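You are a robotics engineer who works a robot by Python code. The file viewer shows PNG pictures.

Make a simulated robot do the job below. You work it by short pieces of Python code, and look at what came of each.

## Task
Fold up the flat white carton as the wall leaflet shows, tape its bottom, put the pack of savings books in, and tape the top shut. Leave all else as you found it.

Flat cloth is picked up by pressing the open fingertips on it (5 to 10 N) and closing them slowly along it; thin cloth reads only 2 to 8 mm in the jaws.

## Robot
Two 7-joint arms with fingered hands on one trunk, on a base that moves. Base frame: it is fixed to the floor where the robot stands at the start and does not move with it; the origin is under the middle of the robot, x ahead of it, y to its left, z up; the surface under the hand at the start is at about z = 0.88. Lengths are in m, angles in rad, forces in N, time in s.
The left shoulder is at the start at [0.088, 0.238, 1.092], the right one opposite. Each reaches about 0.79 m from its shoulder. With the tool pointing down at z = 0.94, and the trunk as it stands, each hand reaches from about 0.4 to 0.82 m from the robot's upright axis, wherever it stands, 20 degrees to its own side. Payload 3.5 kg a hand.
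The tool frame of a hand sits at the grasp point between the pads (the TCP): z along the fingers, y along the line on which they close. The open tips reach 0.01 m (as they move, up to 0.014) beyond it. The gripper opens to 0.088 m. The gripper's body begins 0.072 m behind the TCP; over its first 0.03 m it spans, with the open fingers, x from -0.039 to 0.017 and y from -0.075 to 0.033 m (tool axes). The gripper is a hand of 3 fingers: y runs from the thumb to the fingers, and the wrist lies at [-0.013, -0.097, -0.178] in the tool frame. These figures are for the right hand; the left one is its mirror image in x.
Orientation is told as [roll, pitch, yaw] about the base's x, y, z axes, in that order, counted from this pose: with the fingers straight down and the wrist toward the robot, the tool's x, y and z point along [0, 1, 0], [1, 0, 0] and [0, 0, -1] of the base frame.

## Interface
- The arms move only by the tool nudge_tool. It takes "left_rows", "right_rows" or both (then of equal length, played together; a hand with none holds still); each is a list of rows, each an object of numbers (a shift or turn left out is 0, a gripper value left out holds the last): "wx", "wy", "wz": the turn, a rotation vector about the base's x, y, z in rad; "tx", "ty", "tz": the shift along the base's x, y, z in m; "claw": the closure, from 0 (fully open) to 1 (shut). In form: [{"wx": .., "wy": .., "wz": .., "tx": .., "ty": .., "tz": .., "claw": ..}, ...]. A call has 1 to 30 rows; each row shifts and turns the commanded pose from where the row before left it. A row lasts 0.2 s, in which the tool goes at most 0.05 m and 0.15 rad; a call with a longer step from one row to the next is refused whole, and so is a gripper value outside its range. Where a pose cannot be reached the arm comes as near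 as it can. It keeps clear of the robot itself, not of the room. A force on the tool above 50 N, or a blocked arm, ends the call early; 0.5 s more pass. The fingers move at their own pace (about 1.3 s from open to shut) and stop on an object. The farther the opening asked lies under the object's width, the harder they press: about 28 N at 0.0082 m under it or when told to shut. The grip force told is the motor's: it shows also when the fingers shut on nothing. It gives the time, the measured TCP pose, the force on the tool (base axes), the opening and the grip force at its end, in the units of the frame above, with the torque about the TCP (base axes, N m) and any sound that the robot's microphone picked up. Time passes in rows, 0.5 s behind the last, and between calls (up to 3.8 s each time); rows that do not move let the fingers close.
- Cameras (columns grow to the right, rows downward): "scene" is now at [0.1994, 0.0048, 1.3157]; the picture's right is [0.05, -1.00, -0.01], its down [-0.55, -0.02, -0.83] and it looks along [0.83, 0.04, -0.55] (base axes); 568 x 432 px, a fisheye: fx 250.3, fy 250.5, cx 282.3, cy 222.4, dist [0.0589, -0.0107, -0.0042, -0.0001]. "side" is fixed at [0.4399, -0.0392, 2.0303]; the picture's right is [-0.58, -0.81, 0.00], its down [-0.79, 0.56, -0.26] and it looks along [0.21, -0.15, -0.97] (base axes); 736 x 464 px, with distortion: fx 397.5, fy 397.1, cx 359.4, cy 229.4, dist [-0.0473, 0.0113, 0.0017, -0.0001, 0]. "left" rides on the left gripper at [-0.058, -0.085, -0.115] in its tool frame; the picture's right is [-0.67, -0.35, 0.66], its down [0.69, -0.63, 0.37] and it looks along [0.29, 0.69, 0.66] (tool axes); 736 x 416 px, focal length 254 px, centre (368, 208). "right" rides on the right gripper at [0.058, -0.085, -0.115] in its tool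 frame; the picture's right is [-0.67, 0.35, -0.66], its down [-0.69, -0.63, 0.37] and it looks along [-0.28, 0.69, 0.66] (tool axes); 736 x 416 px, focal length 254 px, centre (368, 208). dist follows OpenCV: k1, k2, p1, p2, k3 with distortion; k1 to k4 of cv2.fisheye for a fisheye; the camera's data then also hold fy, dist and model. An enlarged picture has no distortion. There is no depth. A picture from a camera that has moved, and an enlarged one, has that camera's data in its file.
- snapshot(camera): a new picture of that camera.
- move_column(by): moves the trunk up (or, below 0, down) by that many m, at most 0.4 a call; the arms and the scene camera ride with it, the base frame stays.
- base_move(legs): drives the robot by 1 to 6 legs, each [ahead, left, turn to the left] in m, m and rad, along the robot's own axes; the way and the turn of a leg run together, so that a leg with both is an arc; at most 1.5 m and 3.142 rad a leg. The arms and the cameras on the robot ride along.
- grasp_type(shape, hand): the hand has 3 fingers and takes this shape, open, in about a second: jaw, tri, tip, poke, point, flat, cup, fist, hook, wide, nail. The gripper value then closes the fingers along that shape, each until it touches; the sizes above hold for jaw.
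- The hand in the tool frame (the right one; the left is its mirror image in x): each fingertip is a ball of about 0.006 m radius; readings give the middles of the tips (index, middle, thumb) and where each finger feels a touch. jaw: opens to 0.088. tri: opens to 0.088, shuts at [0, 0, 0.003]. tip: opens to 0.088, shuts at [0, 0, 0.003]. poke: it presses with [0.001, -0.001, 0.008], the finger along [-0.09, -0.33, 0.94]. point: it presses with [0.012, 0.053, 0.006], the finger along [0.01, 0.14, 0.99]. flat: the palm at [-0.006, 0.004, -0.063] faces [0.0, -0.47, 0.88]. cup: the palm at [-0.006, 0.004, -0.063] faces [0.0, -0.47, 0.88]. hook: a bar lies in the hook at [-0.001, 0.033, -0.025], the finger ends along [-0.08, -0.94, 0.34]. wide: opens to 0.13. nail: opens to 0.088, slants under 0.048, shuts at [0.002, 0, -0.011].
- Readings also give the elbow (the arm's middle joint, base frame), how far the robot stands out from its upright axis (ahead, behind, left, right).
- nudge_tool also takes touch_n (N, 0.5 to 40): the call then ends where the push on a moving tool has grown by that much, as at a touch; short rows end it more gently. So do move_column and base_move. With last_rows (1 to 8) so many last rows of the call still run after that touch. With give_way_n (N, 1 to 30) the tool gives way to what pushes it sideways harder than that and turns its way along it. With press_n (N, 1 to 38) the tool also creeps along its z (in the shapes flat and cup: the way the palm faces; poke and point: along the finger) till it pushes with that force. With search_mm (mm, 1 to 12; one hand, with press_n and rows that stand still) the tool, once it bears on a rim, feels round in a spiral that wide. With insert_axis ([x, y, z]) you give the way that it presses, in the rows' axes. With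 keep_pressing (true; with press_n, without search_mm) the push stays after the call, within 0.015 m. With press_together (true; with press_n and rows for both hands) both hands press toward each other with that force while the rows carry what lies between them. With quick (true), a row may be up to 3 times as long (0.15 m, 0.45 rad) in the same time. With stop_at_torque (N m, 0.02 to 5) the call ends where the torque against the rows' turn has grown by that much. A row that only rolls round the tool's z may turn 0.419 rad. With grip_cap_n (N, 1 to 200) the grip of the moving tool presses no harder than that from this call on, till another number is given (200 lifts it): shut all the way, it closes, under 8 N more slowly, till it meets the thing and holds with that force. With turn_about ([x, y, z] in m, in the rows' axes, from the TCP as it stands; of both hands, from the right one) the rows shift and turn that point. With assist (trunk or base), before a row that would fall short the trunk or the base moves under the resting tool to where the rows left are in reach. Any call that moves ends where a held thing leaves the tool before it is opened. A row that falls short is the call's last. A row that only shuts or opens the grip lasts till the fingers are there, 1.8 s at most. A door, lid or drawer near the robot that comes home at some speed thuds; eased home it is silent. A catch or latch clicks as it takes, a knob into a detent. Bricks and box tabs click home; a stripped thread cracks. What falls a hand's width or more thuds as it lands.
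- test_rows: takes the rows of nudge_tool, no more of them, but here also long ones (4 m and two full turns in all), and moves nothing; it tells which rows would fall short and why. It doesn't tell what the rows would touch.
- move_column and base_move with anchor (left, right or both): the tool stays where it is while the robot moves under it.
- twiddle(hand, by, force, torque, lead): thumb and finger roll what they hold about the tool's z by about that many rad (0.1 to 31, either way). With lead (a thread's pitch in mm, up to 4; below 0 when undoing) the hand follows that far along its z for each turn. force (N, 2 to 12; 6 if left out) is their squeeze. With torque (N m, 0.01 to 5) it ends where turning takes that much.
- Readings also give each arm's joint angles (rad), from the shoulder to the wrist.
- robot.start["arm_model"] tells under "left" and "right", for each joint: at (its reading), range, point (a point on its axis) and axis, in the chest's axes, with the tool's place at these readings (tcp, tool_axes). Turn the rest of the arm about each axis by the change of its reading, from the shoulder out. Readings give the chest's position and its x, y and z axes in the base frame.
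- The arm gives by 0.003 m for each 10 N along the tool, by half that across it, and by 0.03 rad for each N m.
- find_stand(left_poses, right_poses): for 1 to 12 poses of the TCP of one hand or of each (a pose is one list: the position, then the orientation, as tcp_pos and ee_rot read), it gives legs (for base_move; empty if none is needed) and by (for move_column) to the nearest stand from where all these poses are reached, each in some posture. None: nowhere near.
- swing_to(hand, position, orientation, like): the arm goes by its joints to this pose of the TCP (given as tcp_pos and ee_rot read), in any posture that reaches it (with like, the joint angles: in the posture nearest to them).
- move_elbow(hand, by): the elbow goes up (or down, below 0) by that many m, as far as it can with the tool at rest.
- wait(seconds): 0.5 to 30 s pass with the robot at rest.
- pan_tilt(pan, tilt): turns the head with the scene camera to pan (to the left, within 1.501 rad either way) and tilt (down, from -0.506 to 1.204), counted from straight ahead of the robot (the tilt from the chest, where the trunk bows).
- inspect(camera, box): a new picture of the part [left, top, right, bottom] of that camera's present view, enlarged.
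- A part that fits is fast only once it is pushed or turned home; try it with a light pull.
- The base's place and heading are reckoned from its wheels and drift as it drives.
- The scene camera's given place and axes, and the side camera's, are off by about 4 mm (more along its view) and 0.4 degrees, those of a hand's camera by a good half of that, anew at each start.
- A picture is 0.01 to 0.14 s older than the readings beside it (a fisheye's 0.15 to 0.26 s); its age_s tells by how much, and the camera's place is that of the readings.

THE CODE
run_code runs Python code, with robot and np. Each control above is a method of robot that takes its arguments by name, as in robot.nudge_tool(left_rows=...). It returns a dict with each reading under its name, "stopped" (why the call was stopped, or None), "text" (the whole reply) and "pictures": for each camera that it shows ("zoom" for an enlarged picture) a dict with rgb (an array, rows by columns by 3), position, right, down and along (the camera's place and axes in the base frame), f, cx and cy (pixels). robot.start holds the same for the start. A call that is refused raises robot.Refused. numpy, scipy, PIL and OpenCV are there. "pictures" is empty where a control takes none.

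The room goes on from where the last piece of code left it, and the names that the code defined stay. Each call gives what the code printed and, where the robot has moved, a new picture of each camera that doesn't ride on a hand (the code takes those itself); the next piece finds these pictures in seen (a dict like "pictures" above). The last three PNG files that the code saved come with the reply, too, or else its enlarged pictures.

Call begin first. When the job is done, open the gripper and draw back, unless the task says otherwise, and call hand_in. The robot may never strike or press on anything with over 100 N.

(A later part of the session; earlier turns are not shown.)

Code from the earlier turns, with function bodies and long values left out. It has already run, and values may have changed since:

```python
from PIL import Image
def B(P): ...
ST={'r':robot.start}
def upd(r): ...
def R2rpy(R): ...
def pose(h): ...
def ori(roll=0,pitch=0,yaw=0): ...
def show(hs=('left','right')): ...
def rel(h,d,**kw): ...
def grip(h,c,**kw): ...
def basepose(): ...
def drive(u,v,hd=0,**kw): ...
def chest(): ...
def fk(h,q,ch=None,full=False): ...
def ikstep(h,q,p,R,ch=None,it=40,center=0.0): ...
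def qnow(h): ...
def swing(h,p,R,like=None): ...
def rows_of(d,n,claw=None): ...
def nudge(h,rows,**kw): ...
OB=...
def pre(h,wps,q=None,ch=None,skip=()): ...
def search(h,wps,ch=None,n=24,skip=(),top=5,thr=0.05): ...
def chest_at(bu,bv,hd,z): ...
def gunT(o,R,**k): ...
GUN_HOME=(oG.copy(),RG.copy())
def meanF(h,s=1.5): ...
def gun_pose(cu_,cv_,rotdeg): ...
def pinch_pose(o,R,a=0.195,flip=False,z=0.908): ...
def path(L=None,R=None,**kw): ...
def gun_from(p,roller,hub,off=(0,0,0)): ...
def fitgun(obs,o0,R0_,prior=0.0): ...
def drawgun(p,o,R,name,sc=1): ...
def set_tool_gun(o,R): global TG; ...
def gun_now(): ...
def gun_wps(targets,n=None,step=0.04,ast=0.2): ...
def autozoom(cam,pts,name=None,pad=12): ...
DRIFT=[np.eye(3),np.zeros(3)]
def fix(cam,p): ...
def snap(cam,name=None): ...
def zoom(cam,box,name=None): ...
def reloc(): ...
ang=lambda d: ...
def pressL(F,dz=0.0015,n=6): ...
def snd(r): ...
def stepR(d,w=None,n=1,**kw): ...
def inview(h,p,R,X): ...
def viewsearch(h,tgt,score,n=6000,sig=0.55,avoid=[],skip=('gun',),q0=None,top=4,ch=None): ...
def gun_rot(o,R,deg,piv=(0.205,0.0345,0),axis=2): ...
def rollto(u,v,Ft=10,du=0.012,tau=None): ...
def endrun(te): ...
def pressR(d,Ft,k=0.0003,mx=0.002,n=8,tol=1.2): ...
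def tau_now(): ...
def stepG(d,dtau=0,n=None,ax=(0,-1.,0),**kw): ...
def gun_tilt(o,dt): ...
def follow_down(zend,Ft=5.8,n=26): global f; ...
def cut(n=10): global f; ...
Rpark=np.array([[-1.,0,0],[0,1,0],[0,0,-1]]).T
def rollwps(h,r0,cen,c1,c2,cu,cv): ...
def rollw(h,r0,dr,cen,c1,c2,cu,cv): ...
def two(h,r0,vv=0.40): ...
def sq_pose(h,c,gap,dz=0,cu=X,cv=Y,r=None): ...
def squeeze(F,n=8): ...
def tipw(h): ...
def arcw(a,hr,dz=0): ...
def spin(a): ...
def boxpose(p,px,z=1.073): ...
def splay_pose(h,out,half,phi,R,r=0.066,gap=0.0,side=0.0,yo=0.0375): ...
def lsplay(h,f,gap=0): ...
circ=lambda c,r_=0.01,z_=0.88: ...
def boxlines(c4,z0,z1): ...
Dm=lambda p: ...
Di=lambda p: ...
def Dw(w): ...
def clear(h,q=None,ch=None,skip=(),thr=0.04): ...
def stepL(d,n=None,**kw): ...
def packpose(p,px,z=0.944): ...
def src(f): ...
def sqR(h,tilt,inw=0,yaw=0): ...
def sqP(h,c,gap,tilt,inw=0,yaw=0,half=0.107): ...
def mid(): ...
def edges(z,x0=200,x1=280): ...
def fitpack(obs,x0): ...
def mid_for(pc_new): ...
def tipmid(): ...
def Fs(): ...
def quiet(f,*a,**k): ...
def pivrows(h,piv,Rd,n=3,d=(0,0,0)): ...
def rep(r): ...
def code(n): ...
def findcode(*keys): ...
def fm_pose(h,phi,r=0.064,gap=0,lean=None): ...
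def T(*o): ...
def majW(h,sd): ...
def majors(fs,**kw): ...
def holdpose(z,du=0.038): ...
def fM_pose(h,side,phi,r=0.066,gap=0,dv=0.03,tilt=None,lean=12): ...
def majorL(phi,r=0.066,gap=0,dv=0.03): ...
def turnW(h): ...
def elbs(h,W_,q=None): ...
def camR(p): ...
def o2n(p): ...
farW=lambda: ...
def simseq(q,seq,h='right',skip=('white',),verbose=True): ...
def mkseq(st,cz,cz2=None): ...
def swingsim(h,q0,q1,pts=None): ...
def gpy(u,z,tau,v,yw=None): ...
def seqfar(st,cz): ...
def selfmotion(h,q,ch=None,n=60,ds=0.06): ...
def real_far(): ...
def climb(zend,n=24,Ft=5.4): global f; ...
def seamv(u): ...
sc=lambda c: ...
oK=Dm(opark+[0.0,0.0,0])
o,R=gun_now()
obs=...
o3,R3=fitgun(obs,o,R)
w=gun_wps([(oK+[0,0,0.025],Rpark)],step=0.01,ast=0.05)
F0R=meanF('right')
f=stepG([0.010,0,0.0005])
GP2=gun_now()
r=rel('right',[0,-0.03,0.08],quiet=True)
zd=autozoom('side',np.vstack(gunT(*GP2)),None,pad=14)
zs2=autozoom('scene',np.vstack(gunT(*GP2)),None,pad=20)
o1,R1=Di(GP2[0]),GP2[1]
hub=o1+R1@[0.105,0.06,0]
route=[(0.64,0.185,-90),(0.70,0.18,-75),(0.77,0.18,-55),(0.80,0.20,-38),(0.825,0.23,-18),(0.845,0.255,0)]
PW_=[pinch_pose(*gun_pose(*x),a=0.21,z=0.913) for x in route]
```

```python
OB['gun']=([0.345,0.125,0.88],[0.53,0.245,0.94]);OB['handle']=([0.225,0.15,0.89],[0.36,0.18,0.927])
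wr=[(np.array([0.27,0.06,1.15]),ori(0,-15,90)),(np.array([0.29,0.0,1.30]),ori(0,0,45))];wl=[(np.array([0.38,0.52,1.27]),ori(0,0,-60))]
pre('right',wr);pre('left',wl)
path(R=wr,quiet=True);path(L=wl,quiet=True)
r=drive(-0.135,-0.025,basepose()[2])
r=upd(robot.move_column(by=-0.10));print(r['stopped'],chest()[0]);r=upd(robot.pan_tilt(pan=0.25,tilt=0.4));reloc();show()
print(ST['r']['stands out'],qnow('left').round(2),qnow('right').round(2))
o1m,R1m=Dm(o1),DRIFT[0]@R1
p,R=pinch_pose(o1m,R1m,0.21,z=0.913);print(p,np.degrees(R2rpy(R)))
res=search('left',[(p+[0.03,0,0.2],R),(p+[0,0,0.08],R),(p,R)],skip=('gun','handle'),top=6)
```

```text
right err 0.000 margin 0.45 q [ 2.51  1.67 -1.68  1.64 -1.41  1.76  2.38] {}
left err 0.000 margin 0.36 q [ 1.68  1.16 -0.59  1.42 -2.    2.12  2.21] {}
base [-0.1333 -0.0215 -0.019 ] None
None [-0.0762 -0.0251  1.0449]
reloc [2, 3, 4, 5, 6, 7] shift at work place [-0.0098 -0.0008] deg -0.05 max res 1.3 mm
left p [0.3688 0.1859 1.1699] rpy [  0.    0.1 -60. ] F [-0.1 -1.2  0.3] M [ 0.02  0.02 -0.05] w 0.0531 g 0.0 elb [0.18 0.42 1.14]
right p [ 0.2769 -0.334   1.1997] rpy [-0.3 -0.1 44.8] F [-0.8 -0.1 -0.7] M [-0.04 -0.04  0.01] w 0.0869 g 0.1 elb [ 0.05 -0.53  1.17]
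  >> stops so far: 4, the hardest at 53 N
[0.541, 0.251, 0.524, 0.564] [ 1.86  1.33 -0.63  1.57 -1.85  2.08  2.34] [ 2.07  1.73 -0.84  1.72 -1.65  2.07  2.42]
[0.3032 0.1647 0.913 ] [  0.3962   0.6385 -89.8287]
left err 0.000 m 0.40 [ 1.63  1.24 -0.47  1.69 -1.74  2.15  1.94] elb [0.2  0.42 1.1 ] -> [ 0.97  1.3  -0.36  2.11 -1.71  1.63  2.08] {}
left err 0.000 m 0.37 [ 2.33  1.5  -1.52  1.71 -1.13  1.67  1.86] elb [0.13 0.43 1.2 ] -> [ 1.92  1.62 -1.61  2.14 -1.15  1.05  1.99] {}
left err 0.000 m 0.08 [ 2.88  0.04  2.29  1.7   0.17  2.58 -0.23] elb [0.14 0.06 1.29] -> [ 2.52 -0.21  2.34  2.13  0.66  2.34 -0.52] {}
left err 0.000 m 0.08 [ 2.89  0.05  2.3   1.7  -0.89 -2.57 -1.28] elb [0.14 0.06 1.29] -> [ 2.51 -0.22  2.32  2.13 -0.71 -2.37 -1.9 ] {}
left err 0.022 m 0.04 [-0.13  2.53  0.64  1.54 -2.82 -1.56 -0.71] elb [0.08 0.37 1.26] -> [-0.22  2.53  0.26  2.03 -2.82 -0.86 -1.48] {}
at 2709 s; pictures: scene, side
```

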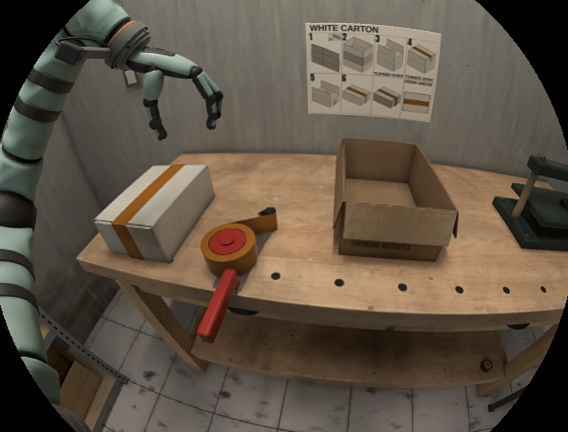

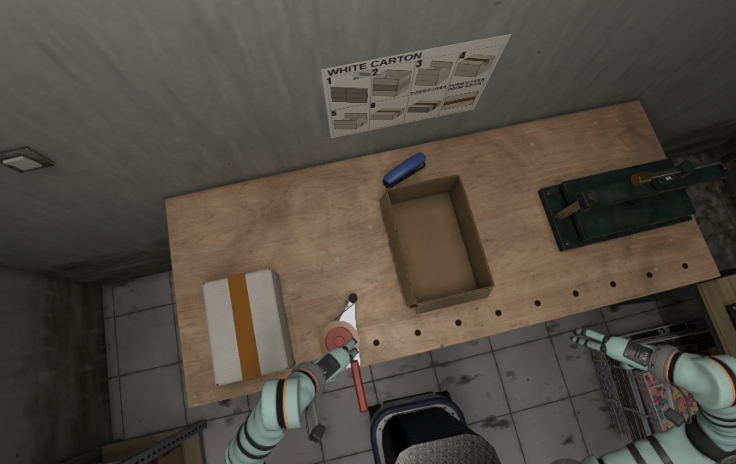

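```python
def PP(x,a=0.21,z=0.913):
    o_,R_=gun_pose(*x);return pinch_pose(Dm(o_)*[1,1,0]+[0,0,o_[2]],DRIFT[0]@R_,a=a,z=z)
OBs=dict(OB);
for k in ('gun','handle'): OB.pop(k)
cz=1.045
seq=[('grasp',(-0.133,-0.022),cz,[(p,R)])]+[('drive',(-0.133+0.213*k,-0.022),cz,[(p+[0.225*k,0,0],R)]) for k in (0.25,0.5,0.75,1)]+[('r%d'%x[2],(0.08,-0.022),cz,[PP(x)]) for x in route[1:]]
for q0 in ([1.92,1.62,-1.61,2.14,-1.15,1.05,1.99],[2.3,1.5,-2.0,2.14,-0.8,0.8,1.9]):
    q,e=ikstep('left',q0,p,R,chest_at(-0.133,-0.022,0,cz));print(q0,e);simseq(q,seq,h='left',skip=())
```

```text
[1.92, 1.62, -1.61, 2.14, -1.15, 1.05, 1.99] 3.197664895417547e-06
  grasp    err 0.000 marg 0.41 clear 0.078 white 0.082 [ 1.91  1.56 -1.6   2.1  -1.15  1.05  1.98] elb [0.12 0.46 1.14]
  drive    err 0.000 marg 0.28 clear 0.069 white 0.069 [ 1.9   1.55 -1.59  2.09 -1.15  1.06  1.98] elb [0.17 0.46 1.14]
  drive    err 0.000 marg 0.29 clear 0.059 white 0.061 [ 1.89  1.54 -1.57  2.07 -1.16  1.07  1.98] elb [0.23 0.46 1.14]
  drive    err 0.000 marg 0.30 clear 0.058 white 0.059 [ 1.87  1.54 -1.56  2.06 -1.16  1.08  1.97] elb [0.28 0.46 1.14]
  drive    err 0.000 marg 0.31 clear 0.058 white 0.059 [ 1.86  1.53 -1.55  2.05 -1.16  1.09  1.97] elb [0.34 0.46 1.14]
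  r-75     err 0.000 marg 0.50 clear 0.069 white 0.069 [ 1.9   1.34 -1.57  1.88 -1.25  0.95  2.32] elb [0.38 0.43 1.13]
  r-55     err 0.000 marg 0.28 clear 0.068 white 0.072 [ 1.97  1.11 -1.65  1.58 -1.38  0.86  2.72] elb [0.43 0.37 1.14]
  r-38     err 0.000 marg 0.04 clear 0.070 white 0.074 [ 2.19  0.93 -2.04  1.38 -1.16  0.65  2.96] elb [0.45 0.32 1.18]
  r-18     err 0.003 marg 0.04 clear 0.074 white 0.111 [ 2.31  0.63 -2.53  1.06 -0.56  0.56  2.96] elb [0.46 0.23 1.19]
  r0       err 0.019 marg 0.04 clear 0.041 white 0.096 [ 1.94  0.34 -2.48  0.07 -0.75  1.14  2.95] elb [0.49 0.18 1.06]
[2.3, 1.5, -2.0, 2.14, -0.8, 0.8, 1.9] 2.12344333305186e-05
  grasp    err 0.000 marg 0.42 clear 0.078 white 0.082 [ 2.27  1.52 -2.05  2.09 -0.96  0.93  1.88] elb [0.12 0.45 1.18]
  drive    err 0.000 marg 0.28 clear 0.069 white 0.069 [ 2.19  1.53 -1.94  2.08 -1.01  0.96  1.9 ] elb [0.17 0.45 1.17]
  drive    err 0.000 marg 0.29 clear 0.059 white 0.061 [ 2.13  1.53 -1.87  2.07 -1.03  0.98  1.91] elb [0.23 0.45 1.16]
  drive    err 0.000 marg 0.30 clear 0.058 white 0.059 [ 2.08  1.53 -1.81  2.06 -1.06  1.    1.92] elb [0.28 0.45 1.16]
  drive    err 0.000 marg 0.31 clear 0.058 white 0.059 [ 2.04  1.52 -1.77  2.05 -1.07  1.02  1.92] elb [0.34 0.45 1.16]
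  r-75     err 0.000 marg 0.51 clear 0.069 white 0.070 [ 2.04  1.34 -1.75  1.88 -1.13  0.87  2.28] elb [0.38 0.42 1.16]
  r-55     err 0.000 marg 0.32 clear 0.069 white 0.083 [ 2.08  1.09 -1.83  1.57 -1.22  0.76  2.68] elb [0.43 0.36 1.16]
  r-38     err 0.000 marg 0.04 clear 0.070 white 0.087 [ 2.19  0.93 -2.05  1.38 -1.15  0.65  2.96] elb [0.45 0.32 1.18]
  r-18     err 0.003 marg 0.04 clear 0.074 white 0.111 [ 2.31  0.63 -2.53  1.06 -0.56  0.56  2.96] elb [0.46 0.23 1.19]
  r0       err 0.019 marg 0.04 clear 0.041 white 0.096 [ 1.94  0.34 -2.48  0.07 -0.75  1.14  2.95] elb [0.49 0.18 1.06]
at 2709 s; pictures: none, as the robot has not moved
```

```python
path(L=[(p+[0.02,0,0.18],R)],claws={'left':0.3},quiet=True)
r=upd(robot.move_elbow(hand='left',by=0.07));print(qnow('left').round(2))
path(L=[(p+[0,0,0.06],R)],quiet=True)
pl=snap('left');drawgun(pl,o1m,R1m,'a.png')
r=path(L=[(p,R)],step=0.008,touch_n=3)
if not r['stopped']:
    grip('left',1.0)
    r=rel('left',[0.03,0,0.0015],step=0.005,touch_n=8);print(qnow('left').round(2),clear('left',thr=0.07))
zd=zoom('side',[290,280,420,420],'b.png')
```

```text
[ 2.05  1.52 -1.19  1.8  -1.23  1.69  1.95]
left p [0.3035 0.1649 0.9125] rpy [  0.5   0.6 -89.8] F [-0.4 -0.6 -0.8] M [-0.02 -0.04 -0.02] w 0.0621 g 0.0 elb [0.12 0.47 1.12]
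  >> left joints allow a turn about the tool's z of: [4.189, -0.524] | stops so far: 4, the hardest at 53 N
left p [0.3035 0.1647 0.9123] rpy [  0.5   0.5 -89.8] F [-0.1 -0.5  0.5] M [-0.01  0.01 -0.13] w 0.0161 g 28.1 elb [0.12 0.47 1.12]
  >> left_mean force: [-0.12, -0.17, -0.07] | left_touch: [[-0.0012, 0.0107, 0.0017], [0.0089, 0.0109, 0.0022], [0.0013, -0.0122, 0.002]] | right_mean force: [-0.01, -0.01, -0.23] | left joints allow a turn about the tool's z of: [4.189, -0.524] | stops so far: 4, the hardest at 53 N
left p [0.3321 0.1653 0.9135] rpy [  0.1   0.6 -89.9] F [-0.3 -0.8 -1.2] M [-0.08  0.04 -0.05] w 0.0145 g 28.5 elb [0.14 0.46 1.12]
  >> left_touch: [[-0.003, 0.0105, 0.0032], [0.0117, 0.0109, 0.0036], [0.0025, -0.0122, 0.0023]] | left joints allow a turn about the tool's z of: [5.411, -0.524] | stops so far: 4, the hardest at 53 N
[ 1.69  1.55 -1.31  2.03 -1.23  1.19  1.97] {}
at 2722 s; pictures: scene, side, a.png, b.png
```

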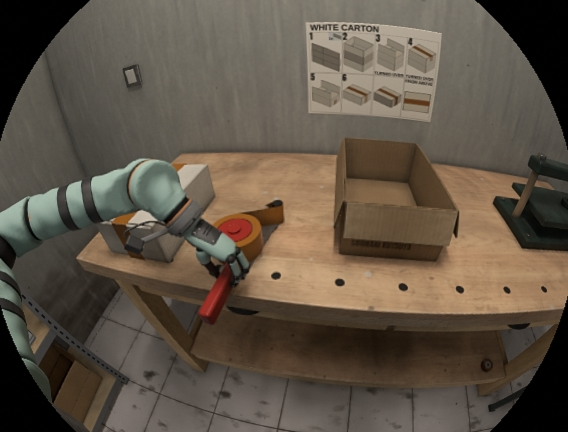

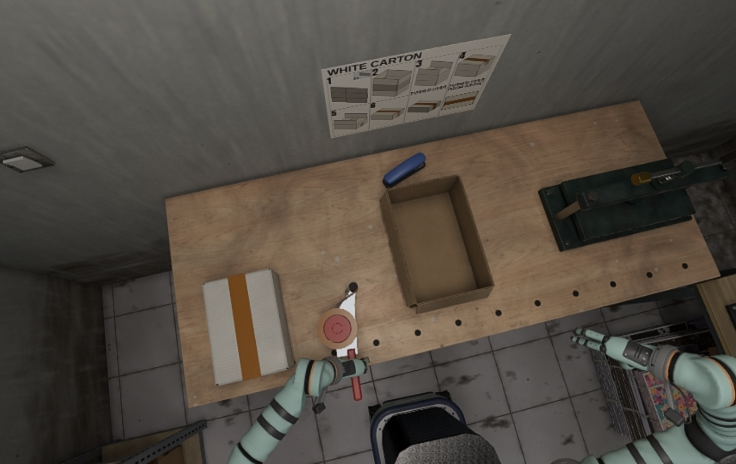

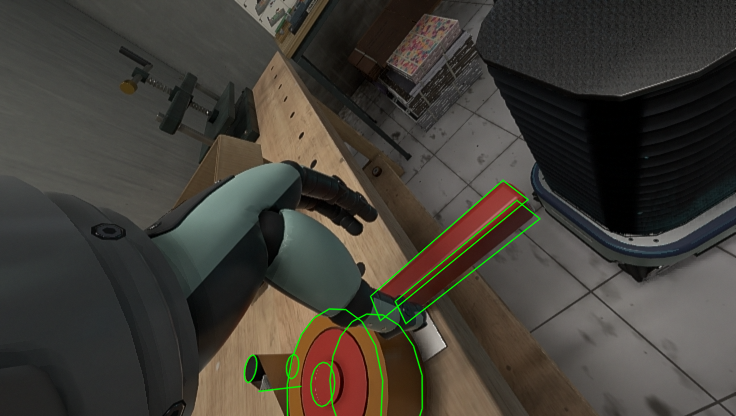

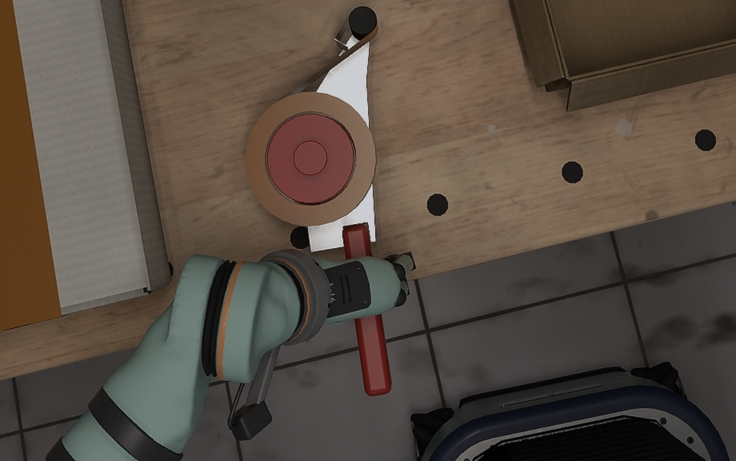

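```python
b=basepose()
r=drive(-0.03,b[1],b[2]);show(['left'])
if not r['stopped']:
    r=drive(0.075,b[1],b[2]);show(['left'])
r=upd(robot.pan_tilt(pan=0.25,tilt=0.45));reloc()
if not r['stopped']:
    W_=[PP(x,z=0.914) for x in [(0.70,0.18,-76),(0.76,0.18,-58)]];pre('left',W_)
    r=path(L=W_,step=0.008,ast=0.04,touch_n=8);print(qnow('left').round(2),clear('left',thr=0.07))
zd=zoom('side',[230,160,410,300],'b.png')
```

```text
base [-0.0268 -0.0247 -0.026 ] None
left p [0.4358 0.1646 0.9143] rpy [  0.1   0.6 -90. ] F [ 0.1 -0.3 -2.1] M [-0.05  0.02  0.01] w 0.0138 g 28.1 elb [0.24 0.46 1.11]
  >> left_touch: [[-0.0105, 0.0079, 0.0029], [0.0097, 0.0112, 0.0034], [-0.0002, -0.0133, 0.002]] | stops so far: 4, the hardest at 53 N
base [ 0.068  -0.0203 -0.014 ] None
left p [0.5364 0.1734 0.9139] rpy [  0.1   0.5 -89.3] F [-0.1  0.8 -2.2] M [-0.04 -0.02  0.05] w 0.0142 g 28.3 elb [0.34 0.47 1.12]
  >> left_touch: [[-0.0033, 0.0114, 0.0032], [0.0081, 0.0075, 0.0034], [-0.0038, -0.0118, 0.002]] | stops so far: 4, the hardest at 53 N
reloc [1, 2, 3, 4, 5] shift at work place [-0.0099 -0.0017] deg -0.06 max res 1.6 mm
left err 0.000 margin 0.31 q [ 1.83  1.17 -1.42  1.64 -1.54  1.    2.7 ] {}
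left p [0.6733 0.1014 0.9144] rpy [  0.    0.1 -58.2] F [ 0.5 -0.5 -1.5] M [-0.07 -0.01 -0.14] w 0.0133 g 28.1 elb [0.43 0.4  1.11]
  >> left_touch: [[-0.0056, 0.0076, 0.0017], [0.0089, 0.01, 0.0028], [0.0016, -0.0127, 0.0021]] | left joints allow a turn about the tool's z of: [1.745, -0.175] | stops so far: 4, the hardest at 53 N
[ 1.81  1.18 -1.39  1.66 -1.56  1.02  2.7 ] {'white': (0.048, 15)}
at 2734 s; pictures: scene, side, b.png
```

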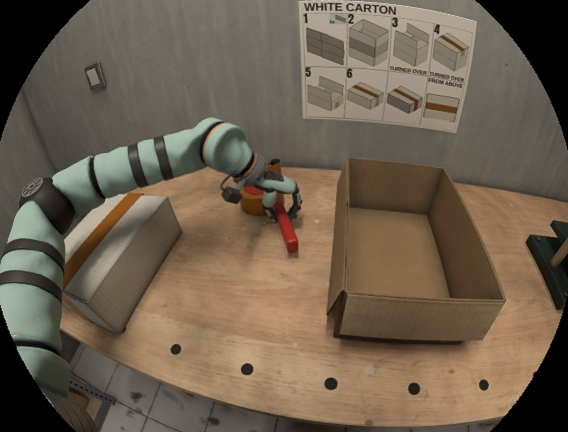

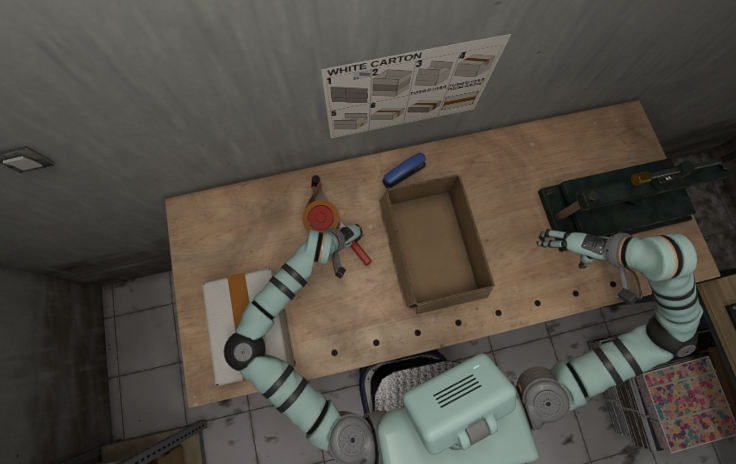

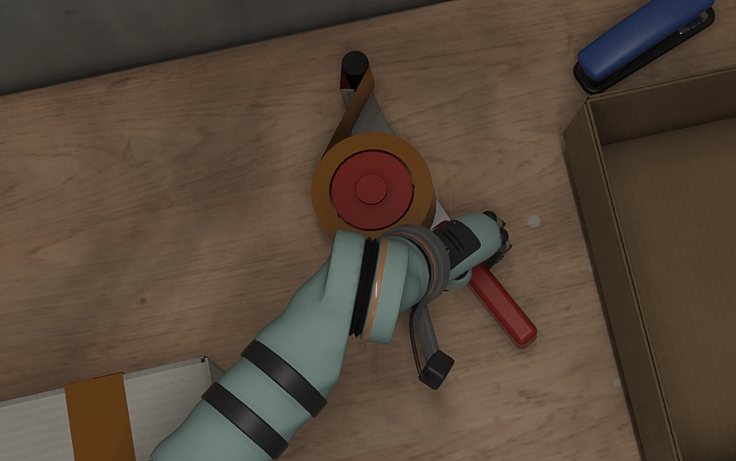

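```python
o2,R2,rd=gun_from(zd,(355,64),(371,188));print(o2,Di(o2))
print('pinch in gun',R2.T@(pose('left')[0]-o2))
r=nudge('left',rows_of([0,0,-0.0015],1));grip('left',0.3)
rel('left',[0,0,0.07],step=0.01,quiet=True);rel('left',[-0.03,0.02,0.14],quiet=True)
zd=zoom('side',[230,160,410,300],'b.png')
ph_,Rh_=pinch_pose(o2,R2,0.21,z=0.913)
res=search('left',[(ph_+[-0.03,0.02,0.21],Rh_),(ph_+[0,0,0.07],Rh_),(ph_,Rh_)]+[PP(x) for x in route[3:]],top=5);print(qnow('left').round(2))
```

```text
gun hub [0.7558 0.1735] rot -63.7 len 0.1200
[0.8765 0.1662 0.9085] [0.8865 0.1682 0.9085]
pinch in gun [ 0.2108  0.032  -0.0059]
left p [0.6737 0.1016 0.9126] rpy [  0.    0.1 -58.2] F [ 0.2 -0.3 -0.7] M [ 0.01 -0.02 -0.06] w 0.013 g 28.1 elb [0.43 0.39 1.11]
  >> left_touch: [[-0.0049, 0.0105, 0.0033], [0.009, 0.0078, 0.0032], [-0.0016, -0.013, 0.002]] | left joints allow a turn about the tool's z of: [1.745, -0.175] | stops so far: 4, the hardest at 53 N
left p [0.6738 0.102  0.9128] rpy [  0.    0.1 -58. ] F [ 0.6 -0.1 -0.2] M [-0.01 -0.02 -0.01] w 0.06 g 0.1 elb [0.43 0.39 1.11]
  >> left_mean force: [0.16, -0.32, -0.16] | right_mean force: [0.06, -0.12, -0.09] | left joints allow a turn about the tool's z of: [1.745, -0.175] | stops so far: 4, the hardest at 53 N
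left err 0.000 m 0.23 [ 2.18  1.21 -1.31  1.42  2.63 -1.57  0.14] elb [0.4  0.38 1.19] -> [ 1.87  0.65 -1.42  0.67  1.75 -1.18  0.84] {'white': (0.027, 15)}
left err 0.000 m 0.10 [ 2.71 -0.03  2.19  1.41 -0.71 -2.29 -0.84] elb [0.38 0.06 1.25] -> [ 1.97  0.    1.72  0.67 -0.93 -1.24  0.05] {'brown': (0.03, 7)}
left err 0.000 m 0.08 [ 2.64 -0.07  2.06  1.41  0.76  2.44  0.54] elb [0.39 0.05 1.23] -> [1.94 0.   1.65 0.67 1.57 1.27 2.5 ] {'brown': (0.018, 7)}
left err 0.000 m 0.45 [ 1.73  0.9  -0.4   1.4   2.41 -2.24  0.63] elb [0.46 0.34 1.09] -> [ 1.66  0.5  -0.55  0.66  1.13 -1.49  0.79] {'white': (-0.047, 7), 'bench': (0.016, 7)}
left err 0.021 m 0.04 [ 2.29  1.23 -1.49  1.42 -1.31  1.49  2.34] elb [0.39 0.38 1.21] -> [ 1.95  0.35 -2.49  0.07 -0.75  1.15  2.95] {'wall': (0.039, 4)}
[ 2.22  1.24 -1.35  1.46 -1.46  1.52  2.49]
at 2739 s; pictures: scene, side, b.png
```

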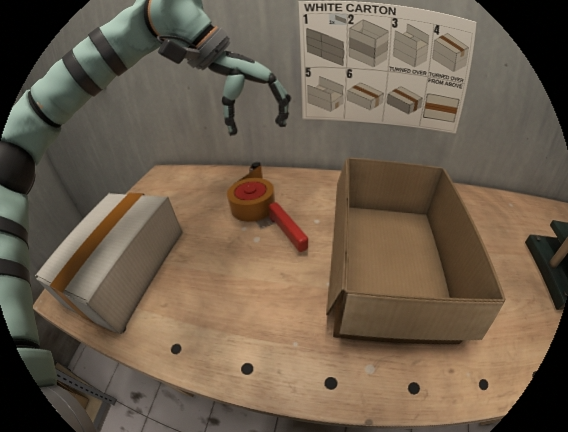

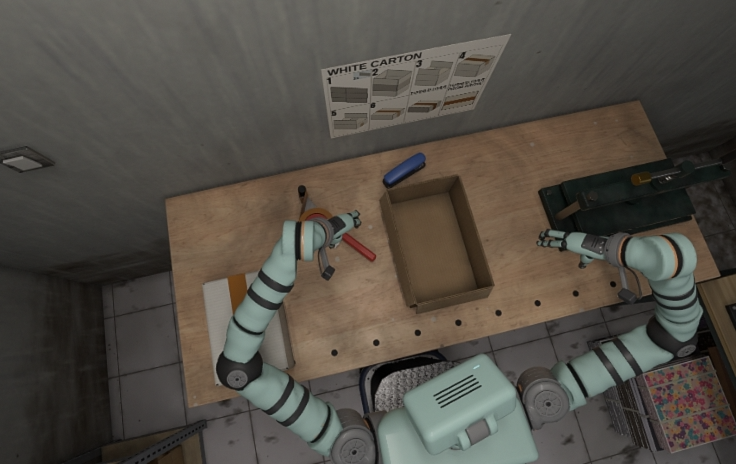

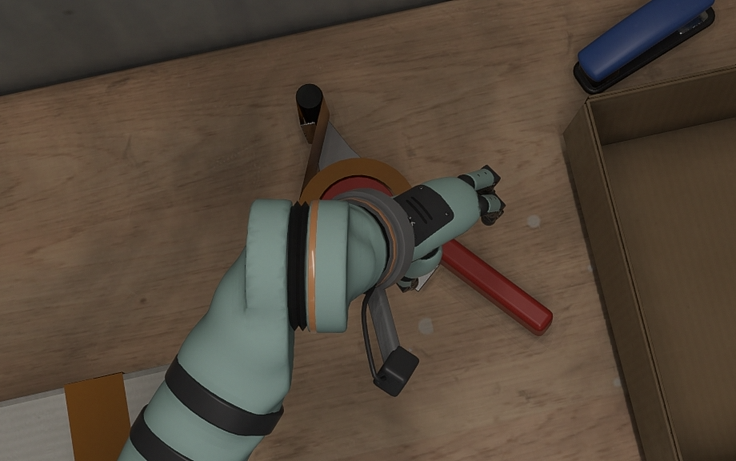

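```python
ph=np.array([0.62,0.26,1.17]);Rh=ori(0,0,-50)
q,e=ikstep('left',[2.18,1.21,-1.31,1.42,2.63,-1.57,0.14],ph,Rh);print(q.round(2),e)
q0=qnow('left')
for s_ in np.linspace(0,1,7):
    qq=q0+(q-q0)*s_;print(fk('left',qq)[0].round(2),clear('left',qq,thr=0.06))
try: swing('left',ph,Rh,q)
except robot.Refused as e: print(e)
zd=zoom('side',[230,160,410,300],'b.png')
zs2=zoom('scene',[215,150,335,270],'a.png')
```

```text
[ 2.26  1.48 -1.34  1.37  2.72 -1.8   0.24] 9.186507906221577e-06
[0.64 0.12 1.13] {}
[0.65 0.06 1.22] {}
[0.69 0.08 1.34] {}
[0.75 0.17 1.38] {}
[0.78 0.25 1.31] {}
[0.72 0.27 1.22] {}
[0.62 0.26 1.17] {}
left p [0.6191 0.2594 1.1706] rpy [ -0.2  -0.2 -50.1] F [0.1 0.8 0.9] M [-0.01 -0.02  0.02] w 0.0601 g 0.1 elb [0.34 0.44 1.19]
  >> stops so far: 4, the hardest at 53 N
  q [ 2.22  1.48 -1.26  1.37  2.72 -1.83  0.27] None
at 2744 s; pictures: scene, side, b.png, a.png
```

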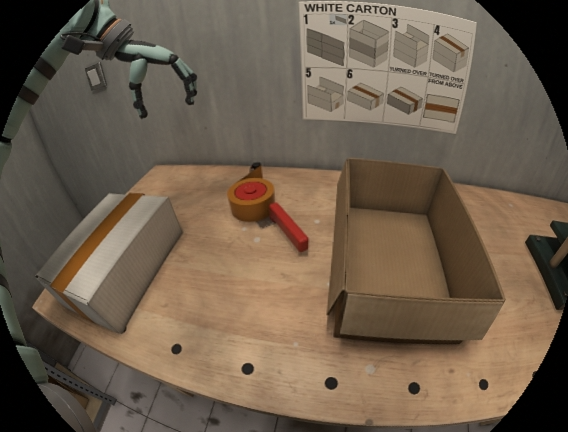

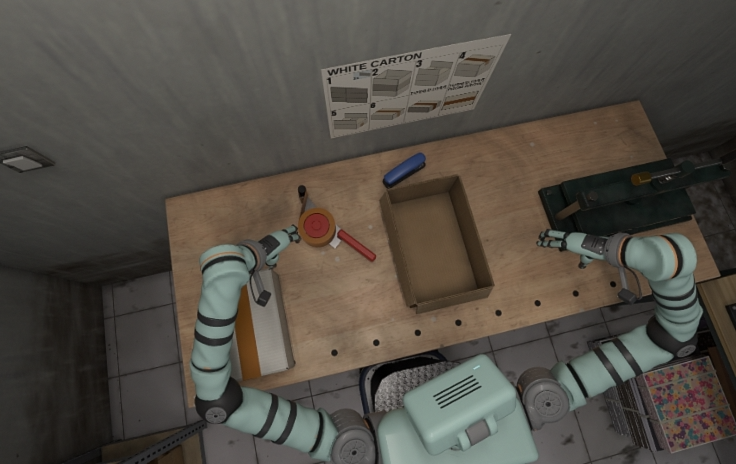

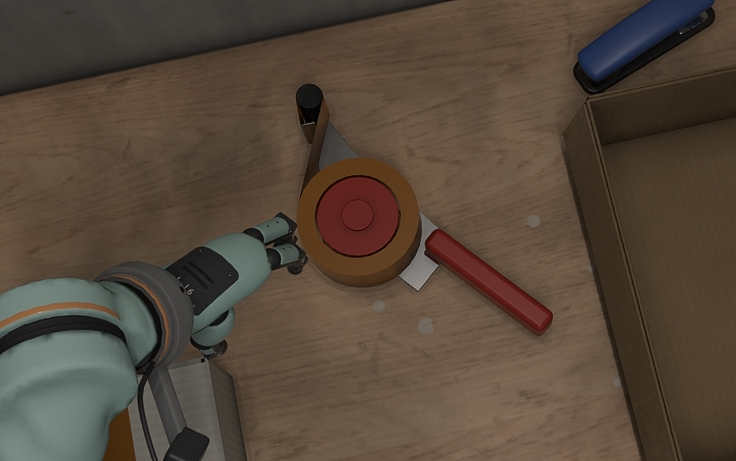

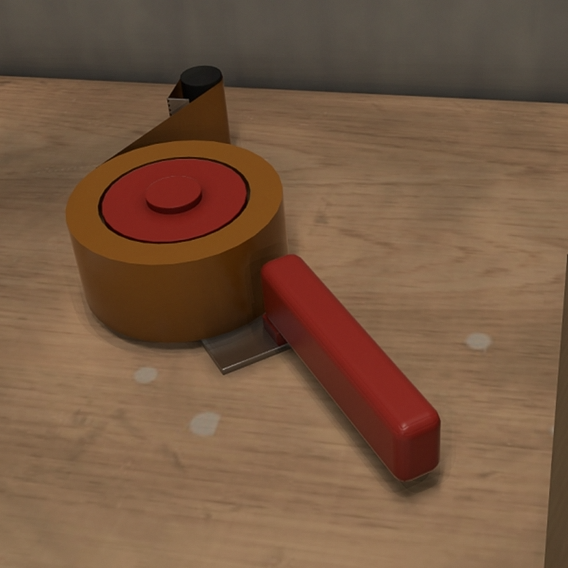

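```python
o2,R2,rd=gun_from(zd,(309,96),(357,214));print(o2,Di(o2))
ph_,Rh_=pinch_pose(o2,R2,0.205,z=0.913)
W1=[(ph_+[0,0,0.10],Rh_),(ph_,Rh_)]
W2=[PP(x,a=0.205,z=0.914) for x in [(0.785,0.20,-35),(0.82,0.228,-17),(0.842,0.253,0)]]
pre('left',W1+W2)
path(L=W1[:1],quiet=True)
r=upd(robot.move_elbow(hand='left',by=0.04));print(qnow('left').round(2),B(r['left_elbow']))
pre('left',W1+W2);r=path(L=W1+W2,test=True)
pl=snap('left');drawgun(pl,o2,R2,'a.png');
```

```text
gun hub [0.735  0.1898] rot -49.5 len 0.1210
[0.8538 0.2123 0.9085] [0.8638 0.2144 0.9085]
left err 0.000 margin 0.21 q [ 1.85  0.67 -1.36  0.7   1.71 -1.2   0.85] {'white': (0.03, 15)}
[ 2.22  1.21 -1.68  1.61  2.33 -1.06  0.23] [0.4021 0.3809 1.1878]
left err 0.000 margin 0.54 q [ 1.96  0.68 -1.68  0.72  1.94 -1.08  0.83] {}
every row is in reach
left fingertips at the last pose, as now bent (base frame): [[0.882, -0.206, 0.912], [0.887, -0.193, 0.912], [0.814, -0.173, 0.913]]
at 2747 s; pictures: scene, side, a.png
```

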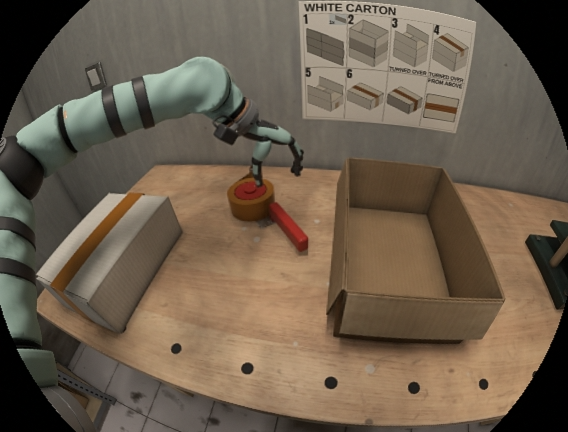

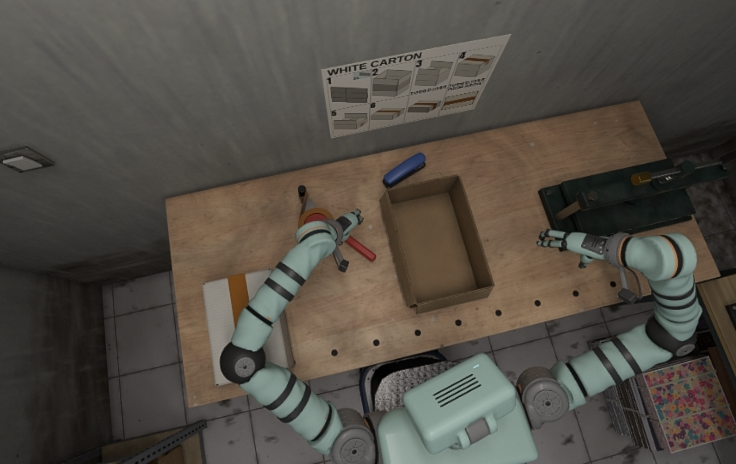

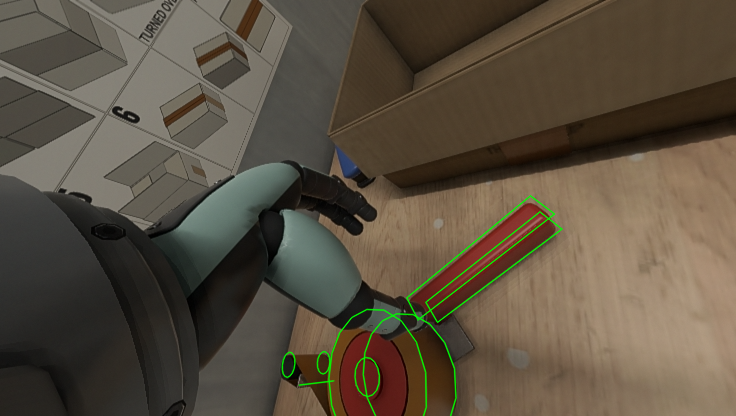

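```python
r=path(L=W1[1:],step=0.008,touch_n=3,quiet=True)
grip('left',1.0)
W2=[(ph_+[0,0,0.001],Rh_)]+[PP(x,a=0.205,z=0.914) for x in [(0.785,0.212,-35),(0.818,0.236,-17)]]
r=path(L=W2,step=0.008,ast=0.04,touch_n=8);print(qnow('left').round(2),clear('left',thr=0.07))
zd=zoom('side',[230,160,410,300],'b.png')
```

```text
left p [0.6736 0.1063 0.9135] rpy [ -0.1   0.1 -49.7] F [ 1.5 -0.5  0.5] M [-0.02 -0.03 -0.02] w 0.0139 g 27.7 elb [0.42 0.39 1.15]
  >> left_mean force: [-0.03, -0.23, 0.15] | left_touch: [[-0.0038, 0.0089, 0.0026], [0.0089, 0.0094, 0.0039], [0.0001, -0.0128, 0.0026]] | right_mean force: [0.05, 0.03, 0.07] | left joints allow a turn about the tool's z of: [1.396, -2.443] | stops so far: 4, the hardest at 53 N
STOPPED stopped in row 18 (left hand): the force on the tool changed by as much as was asked; the commanded pose now lies on the row's line, as far along as the tool got
left p [0.7984 0.126  0.914 ] rpy [  0.2  -0.2 -18.7] F [ 2.6  0.1 -1.8] M [0.02 0.08 0.  ] w 0.0127 g 27.4 elb [0.45 0.31 1.15]
  >> left_touch: [[-0.0052, 0.0092, 0.003], [0.0076, 0.0086, 0.0032], [0.0002, -0.013, 0.0017]] | left joints allow a turn about the tool's z of: [0.873, -1.571] | stops so far: 4, the hardest at 53 N | stopped in row 18 (left hand): the force on the tool changed by as much as was asked; the commanded pose now lies on the row's line, as far along as the tool got
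[ 2.09  0.91 -1.87  1.21  2.   -0.84  0.66] {}
at 2760 s; pictures: scene, side, b.png
```

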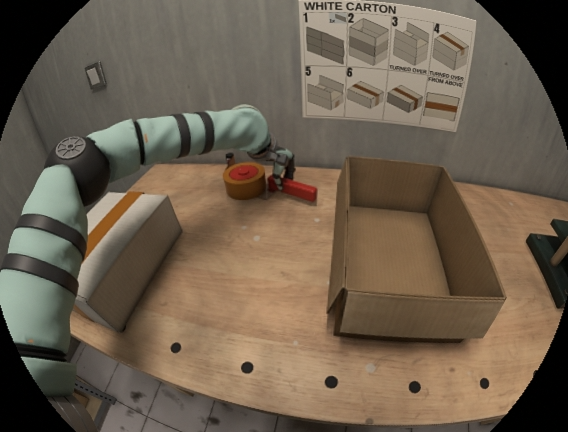

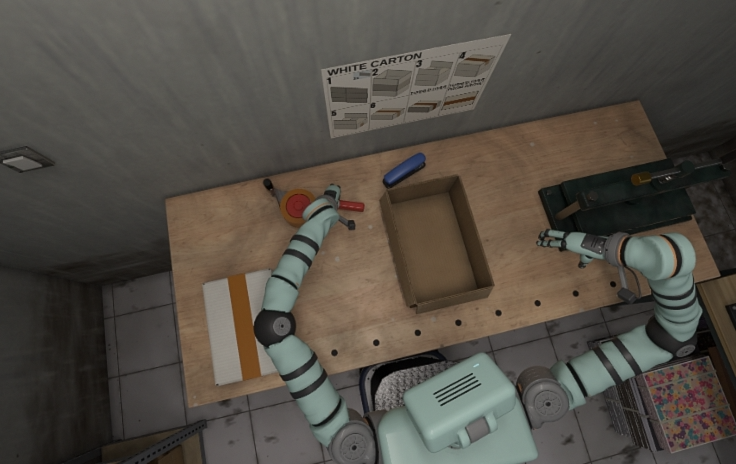

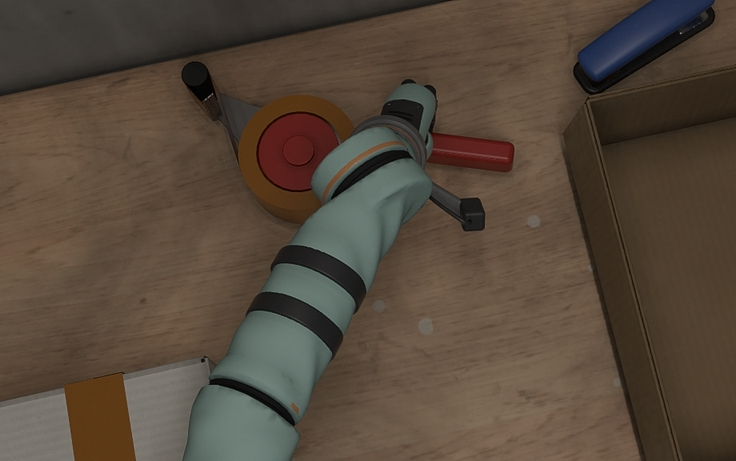

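```python
o2,R2,rd=gun_from(zd,(194,73),(298,149));print(o2,Di(o2))
s0=fix('side',robot.start['pictures']['side']);oH,RH,rdH=gun_from(s0,(250,192),(283,199)) if False else (None,None,None)
im0=Image.fromarray(robot.start['pictures']['side']['rgb']).crop((230,160,410,273)).resize((736,461),Image.BICUBIC);im0.save('a.png')
pl_,Rl_=pose('left');Tg=(Rl_.T@(o2-pl_),Rl_.T@R2)
oH=Dm(GUN_HOME[0]*[1,1,0])+[0,0,0.9085];RH=DRIFT[0]@GUN_HOME[1]
Rt=RH@Tg[1].T;pt=oH-Rt@Tg[0];pt[2]=0.9135;print(pt,np.degrees(R2rpy(Rt)));pre('left',[(pt,Rt)])
r=path(L=[(pt,Rt)],step=0.005,ast=0.03,touch_n=10)
zd=zoom('side',[230,160,410,273],'b.png')
```

```text
gun hub [0.8047 0.2302] rot -19.4 len 0.1224
[0.8961 0.3093 0.9085] [0.906  0.3114 0.9085]
[0.8625 0.153  0.9135] [ 0.2292 -0.2292 -0.0928]
left err 0.000 margin 0.63 q [ 1.99  0.66 -1.8   0.67  2.04 -1.03  0.77] {}
left p [0.8607 0.1527 0.913 ] rpy [-0.1 -0.2 -0.2] F [-2.9 -1.4  5.3] M [0.01 0.   0.06] w 0.0127 g 27.7 elb [0.49 0.25 1.11]
  >> left_touch: [[-0.0066, 0.009, 0.0032], [0.0087, 0.0089, 0.0033], [-0.0009, -0.012, 0.002]] | left joints allow a turn about the tool's z of: [0.349, -0.524] | stops so far: 4, the hardest at 53 N
at 2763 s; pictures: scene, side, a.png, b.png
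```

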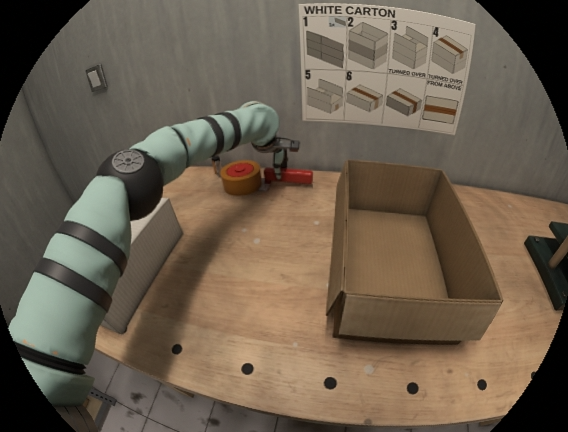

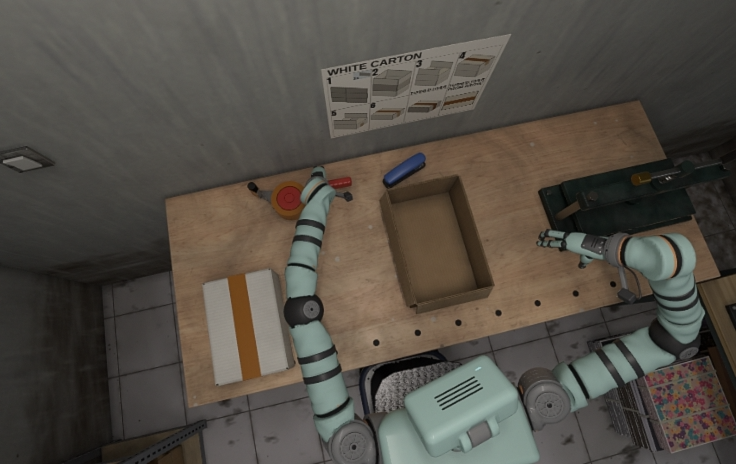

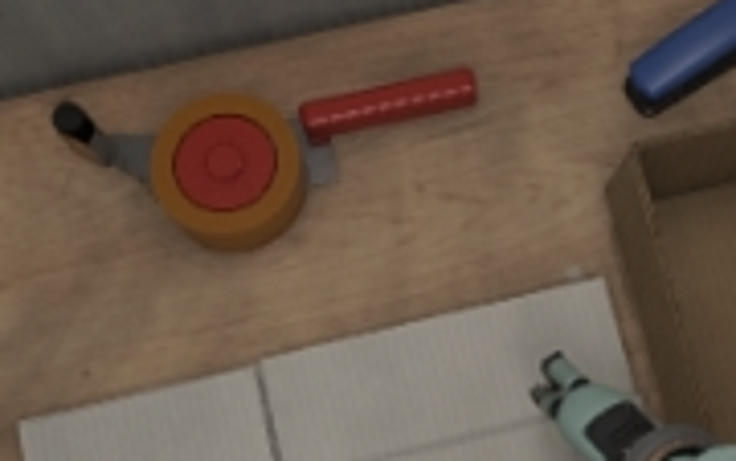

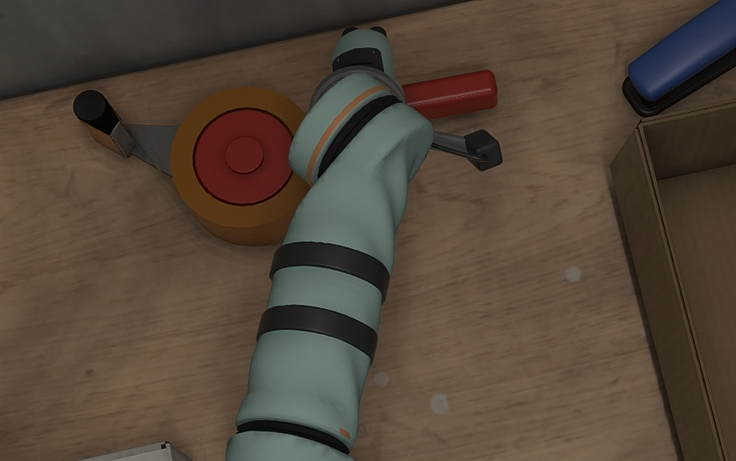

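```python
r=rel('left',[-0.002,0.013,0.0005],step=0.003,touch_n=10)
r=nudge('left',[{}]*3,give_way_n=1.5)
for c in (0.82,0.76,0.68,0.55):
    r=upd(robot.nudge_tool(left_rows=[dict(claw=c)]));print(c,r['left_width'],r['left_grip_force'],r.get('left_touch'))
r=rel('left',[0,0,0.05],step=0.005,touch_n=3)
r=path(L=[(pose('left')[0]+[-0.05,0,0.08],None),(np.array([0.62,0.26,1.16]),ori(0,0,-30))],step=0.02)
zd=zoom('side',[230,160,410,273],'b.png')
```

```text
left p [0.8606 0.1642 0.9119] rpy [-0.2 -0.5 -0.3] F [ 0.2 -1.4  4.1] M [-0.04 -0.01  0.01] w 0.0126 g 28.7 elb [0.49 0.26 1.11]
  >> left_touch: [[-0.0074, 0.0087, 0.0027], [0.0078, 0.0097, 0.0034], [-0.0014, -0.0133, 0.0023]] | left joints allow a turn about the tool's z of: [0.524, -0.524] | stops so far: 4, the hardest at 53 N
left p [0.8606 0.1642 0.9119] rpy [-0.1 -0.3 -0.2] F [ 0.8 -2.7  3.8] M [-0.05 -0.03 -0.01] w 0.0126 g 27.8 elb [0.49 0.26 1.11]
  >> left_mean force: [-0.29, -2.39, 4.55] | left_touch: [[-0.0071, 0.0092, 0.0027], [0.0079, 0.0088, 0.0029], [-0.0007, -0.0137, 0.0014]] | right_mean force: [0.41, -0.01, 0.13] | left joints allow a turn about the tool's z of: [0.524, -0.524] | stops so far: 4, the hardest at 53 N
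0.82 0.0178 7.8 [[-0.0049, 0.0092, 0.0034], [0.0101, 0.0092, 0.003], [-0.0007, -0.0129, 0.0018]]
0.76 0.0193 0.1 [[-0.0047, 0.009, 0.0036], None, None]
0.68 0.0269 0.1 None
0.55 0.0381 0.1 None
left p [0.8603 0.1666 0.9602] rpy [-0.1 -0.2 -0.2] F [ 0.  -0.6  1. ] M [ 0.01  0.   -0.01] w 0.038 g 0.0 elb [0.48 0.26 1.13]
  >> left joints allow a turn about the tool's z of: [0.349, -0.524] | stops so far: 4, the hardest at 53 N
left p [0.6219 0.2596 1.1603] rpy [ -0.    0.2 -29.7] F [-0.   0.6 -0.3] M [-0.01 -0.03  0.  ] w 0.0382 g 0.0 elb [0.31 0.45 1.21]
  >> left joints allow a turn about the tool's z of: [0.524, -1.92] | stops so far: 4, the hardest at 53 N
at 2777 s; pictures: scene, side, b.png
```

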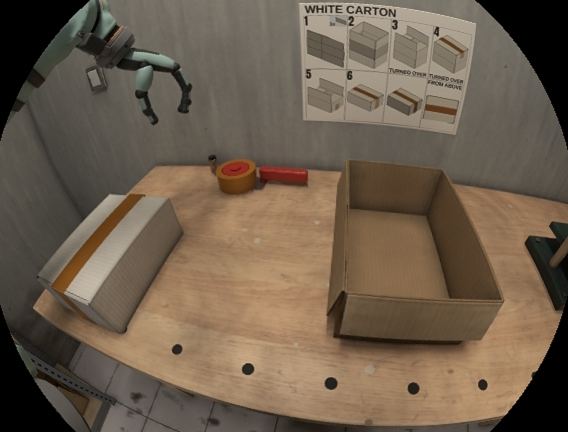

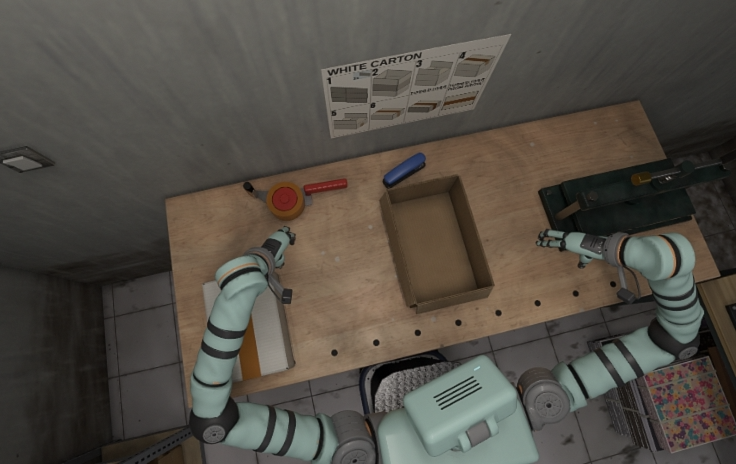

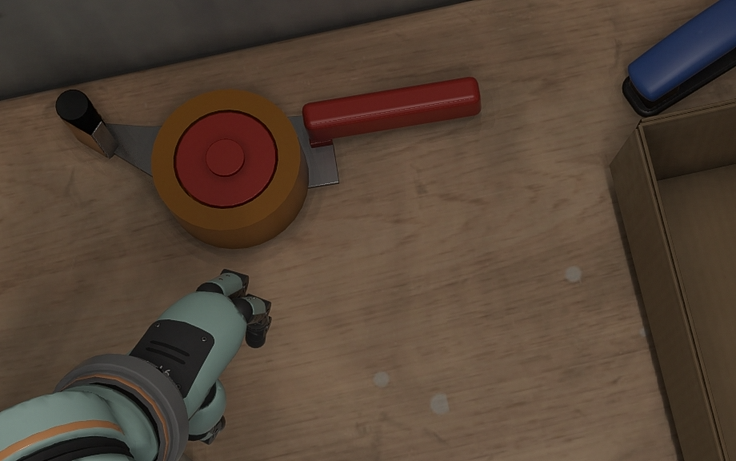

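```python
r=upd(robot.nudge_tool(left_rows=[dict(claw=0.0)],right_rows=[dict(claw=0.0)]))
b=basepose();r=drive(-0.20,b[1],b[2])
r=upd(robot.move_column(by=0.07));print(r['stopped'])
r=upd(robot.pan_tilt(pan=0.3,tilt=0.4))
r=upd(robot.wait(seconds=20));show();print(snd(r))
s=snap('side')
Image.fromarray(np.vstack([robot.start['pictures']['side']['rgb'],s['rgb']])).save('a.png')
reloc();cb=[Dm([0.505+a*0.135,0.42+b_*0.095,z_]) for a in (-1,1) for b_ in (-1,1) for z_ in (0.88,1.0)]
zc=autozoom('scene',cb,'b.png',pad=10)
zd=zoom('side',[170,250,330,400],'c.png')
```

```text
base [-0.1965 -0.0179 -0.013 ] None
None
left p [0.3521 0.2604 1.2299] rpy [  0.1   0.2 -29.7] F [ 0.2  1.2 -0.2] M [ 0.01 -0.03 -0.01] w 0.0824 g 0.1 elb [0.06 0.43 1.26]
right p [ 0.2186 -0.3267  1.2673] rpy [-0.1  0.1 45.3] F [-0.1  0.2  0.1] M [0.   0.   0.02] w 0.0869 g 0.1 elb [-0.01 -0.52  1.24]
  >> left_mean force: [0.03, 0.03, 0.01] | right_mean force: [0.02, 0.01, -0.06] | stops so far: 4, the hardest at 53 N
[]
reloc [1, 2, 3, 4, 5, 6, 7, 8] shift at work place [-0.0098 -0.0002] deg -0.03 max res 1.4 mm
at 2807 s; pictures: scene, side, a.png, b.png, c.png
```

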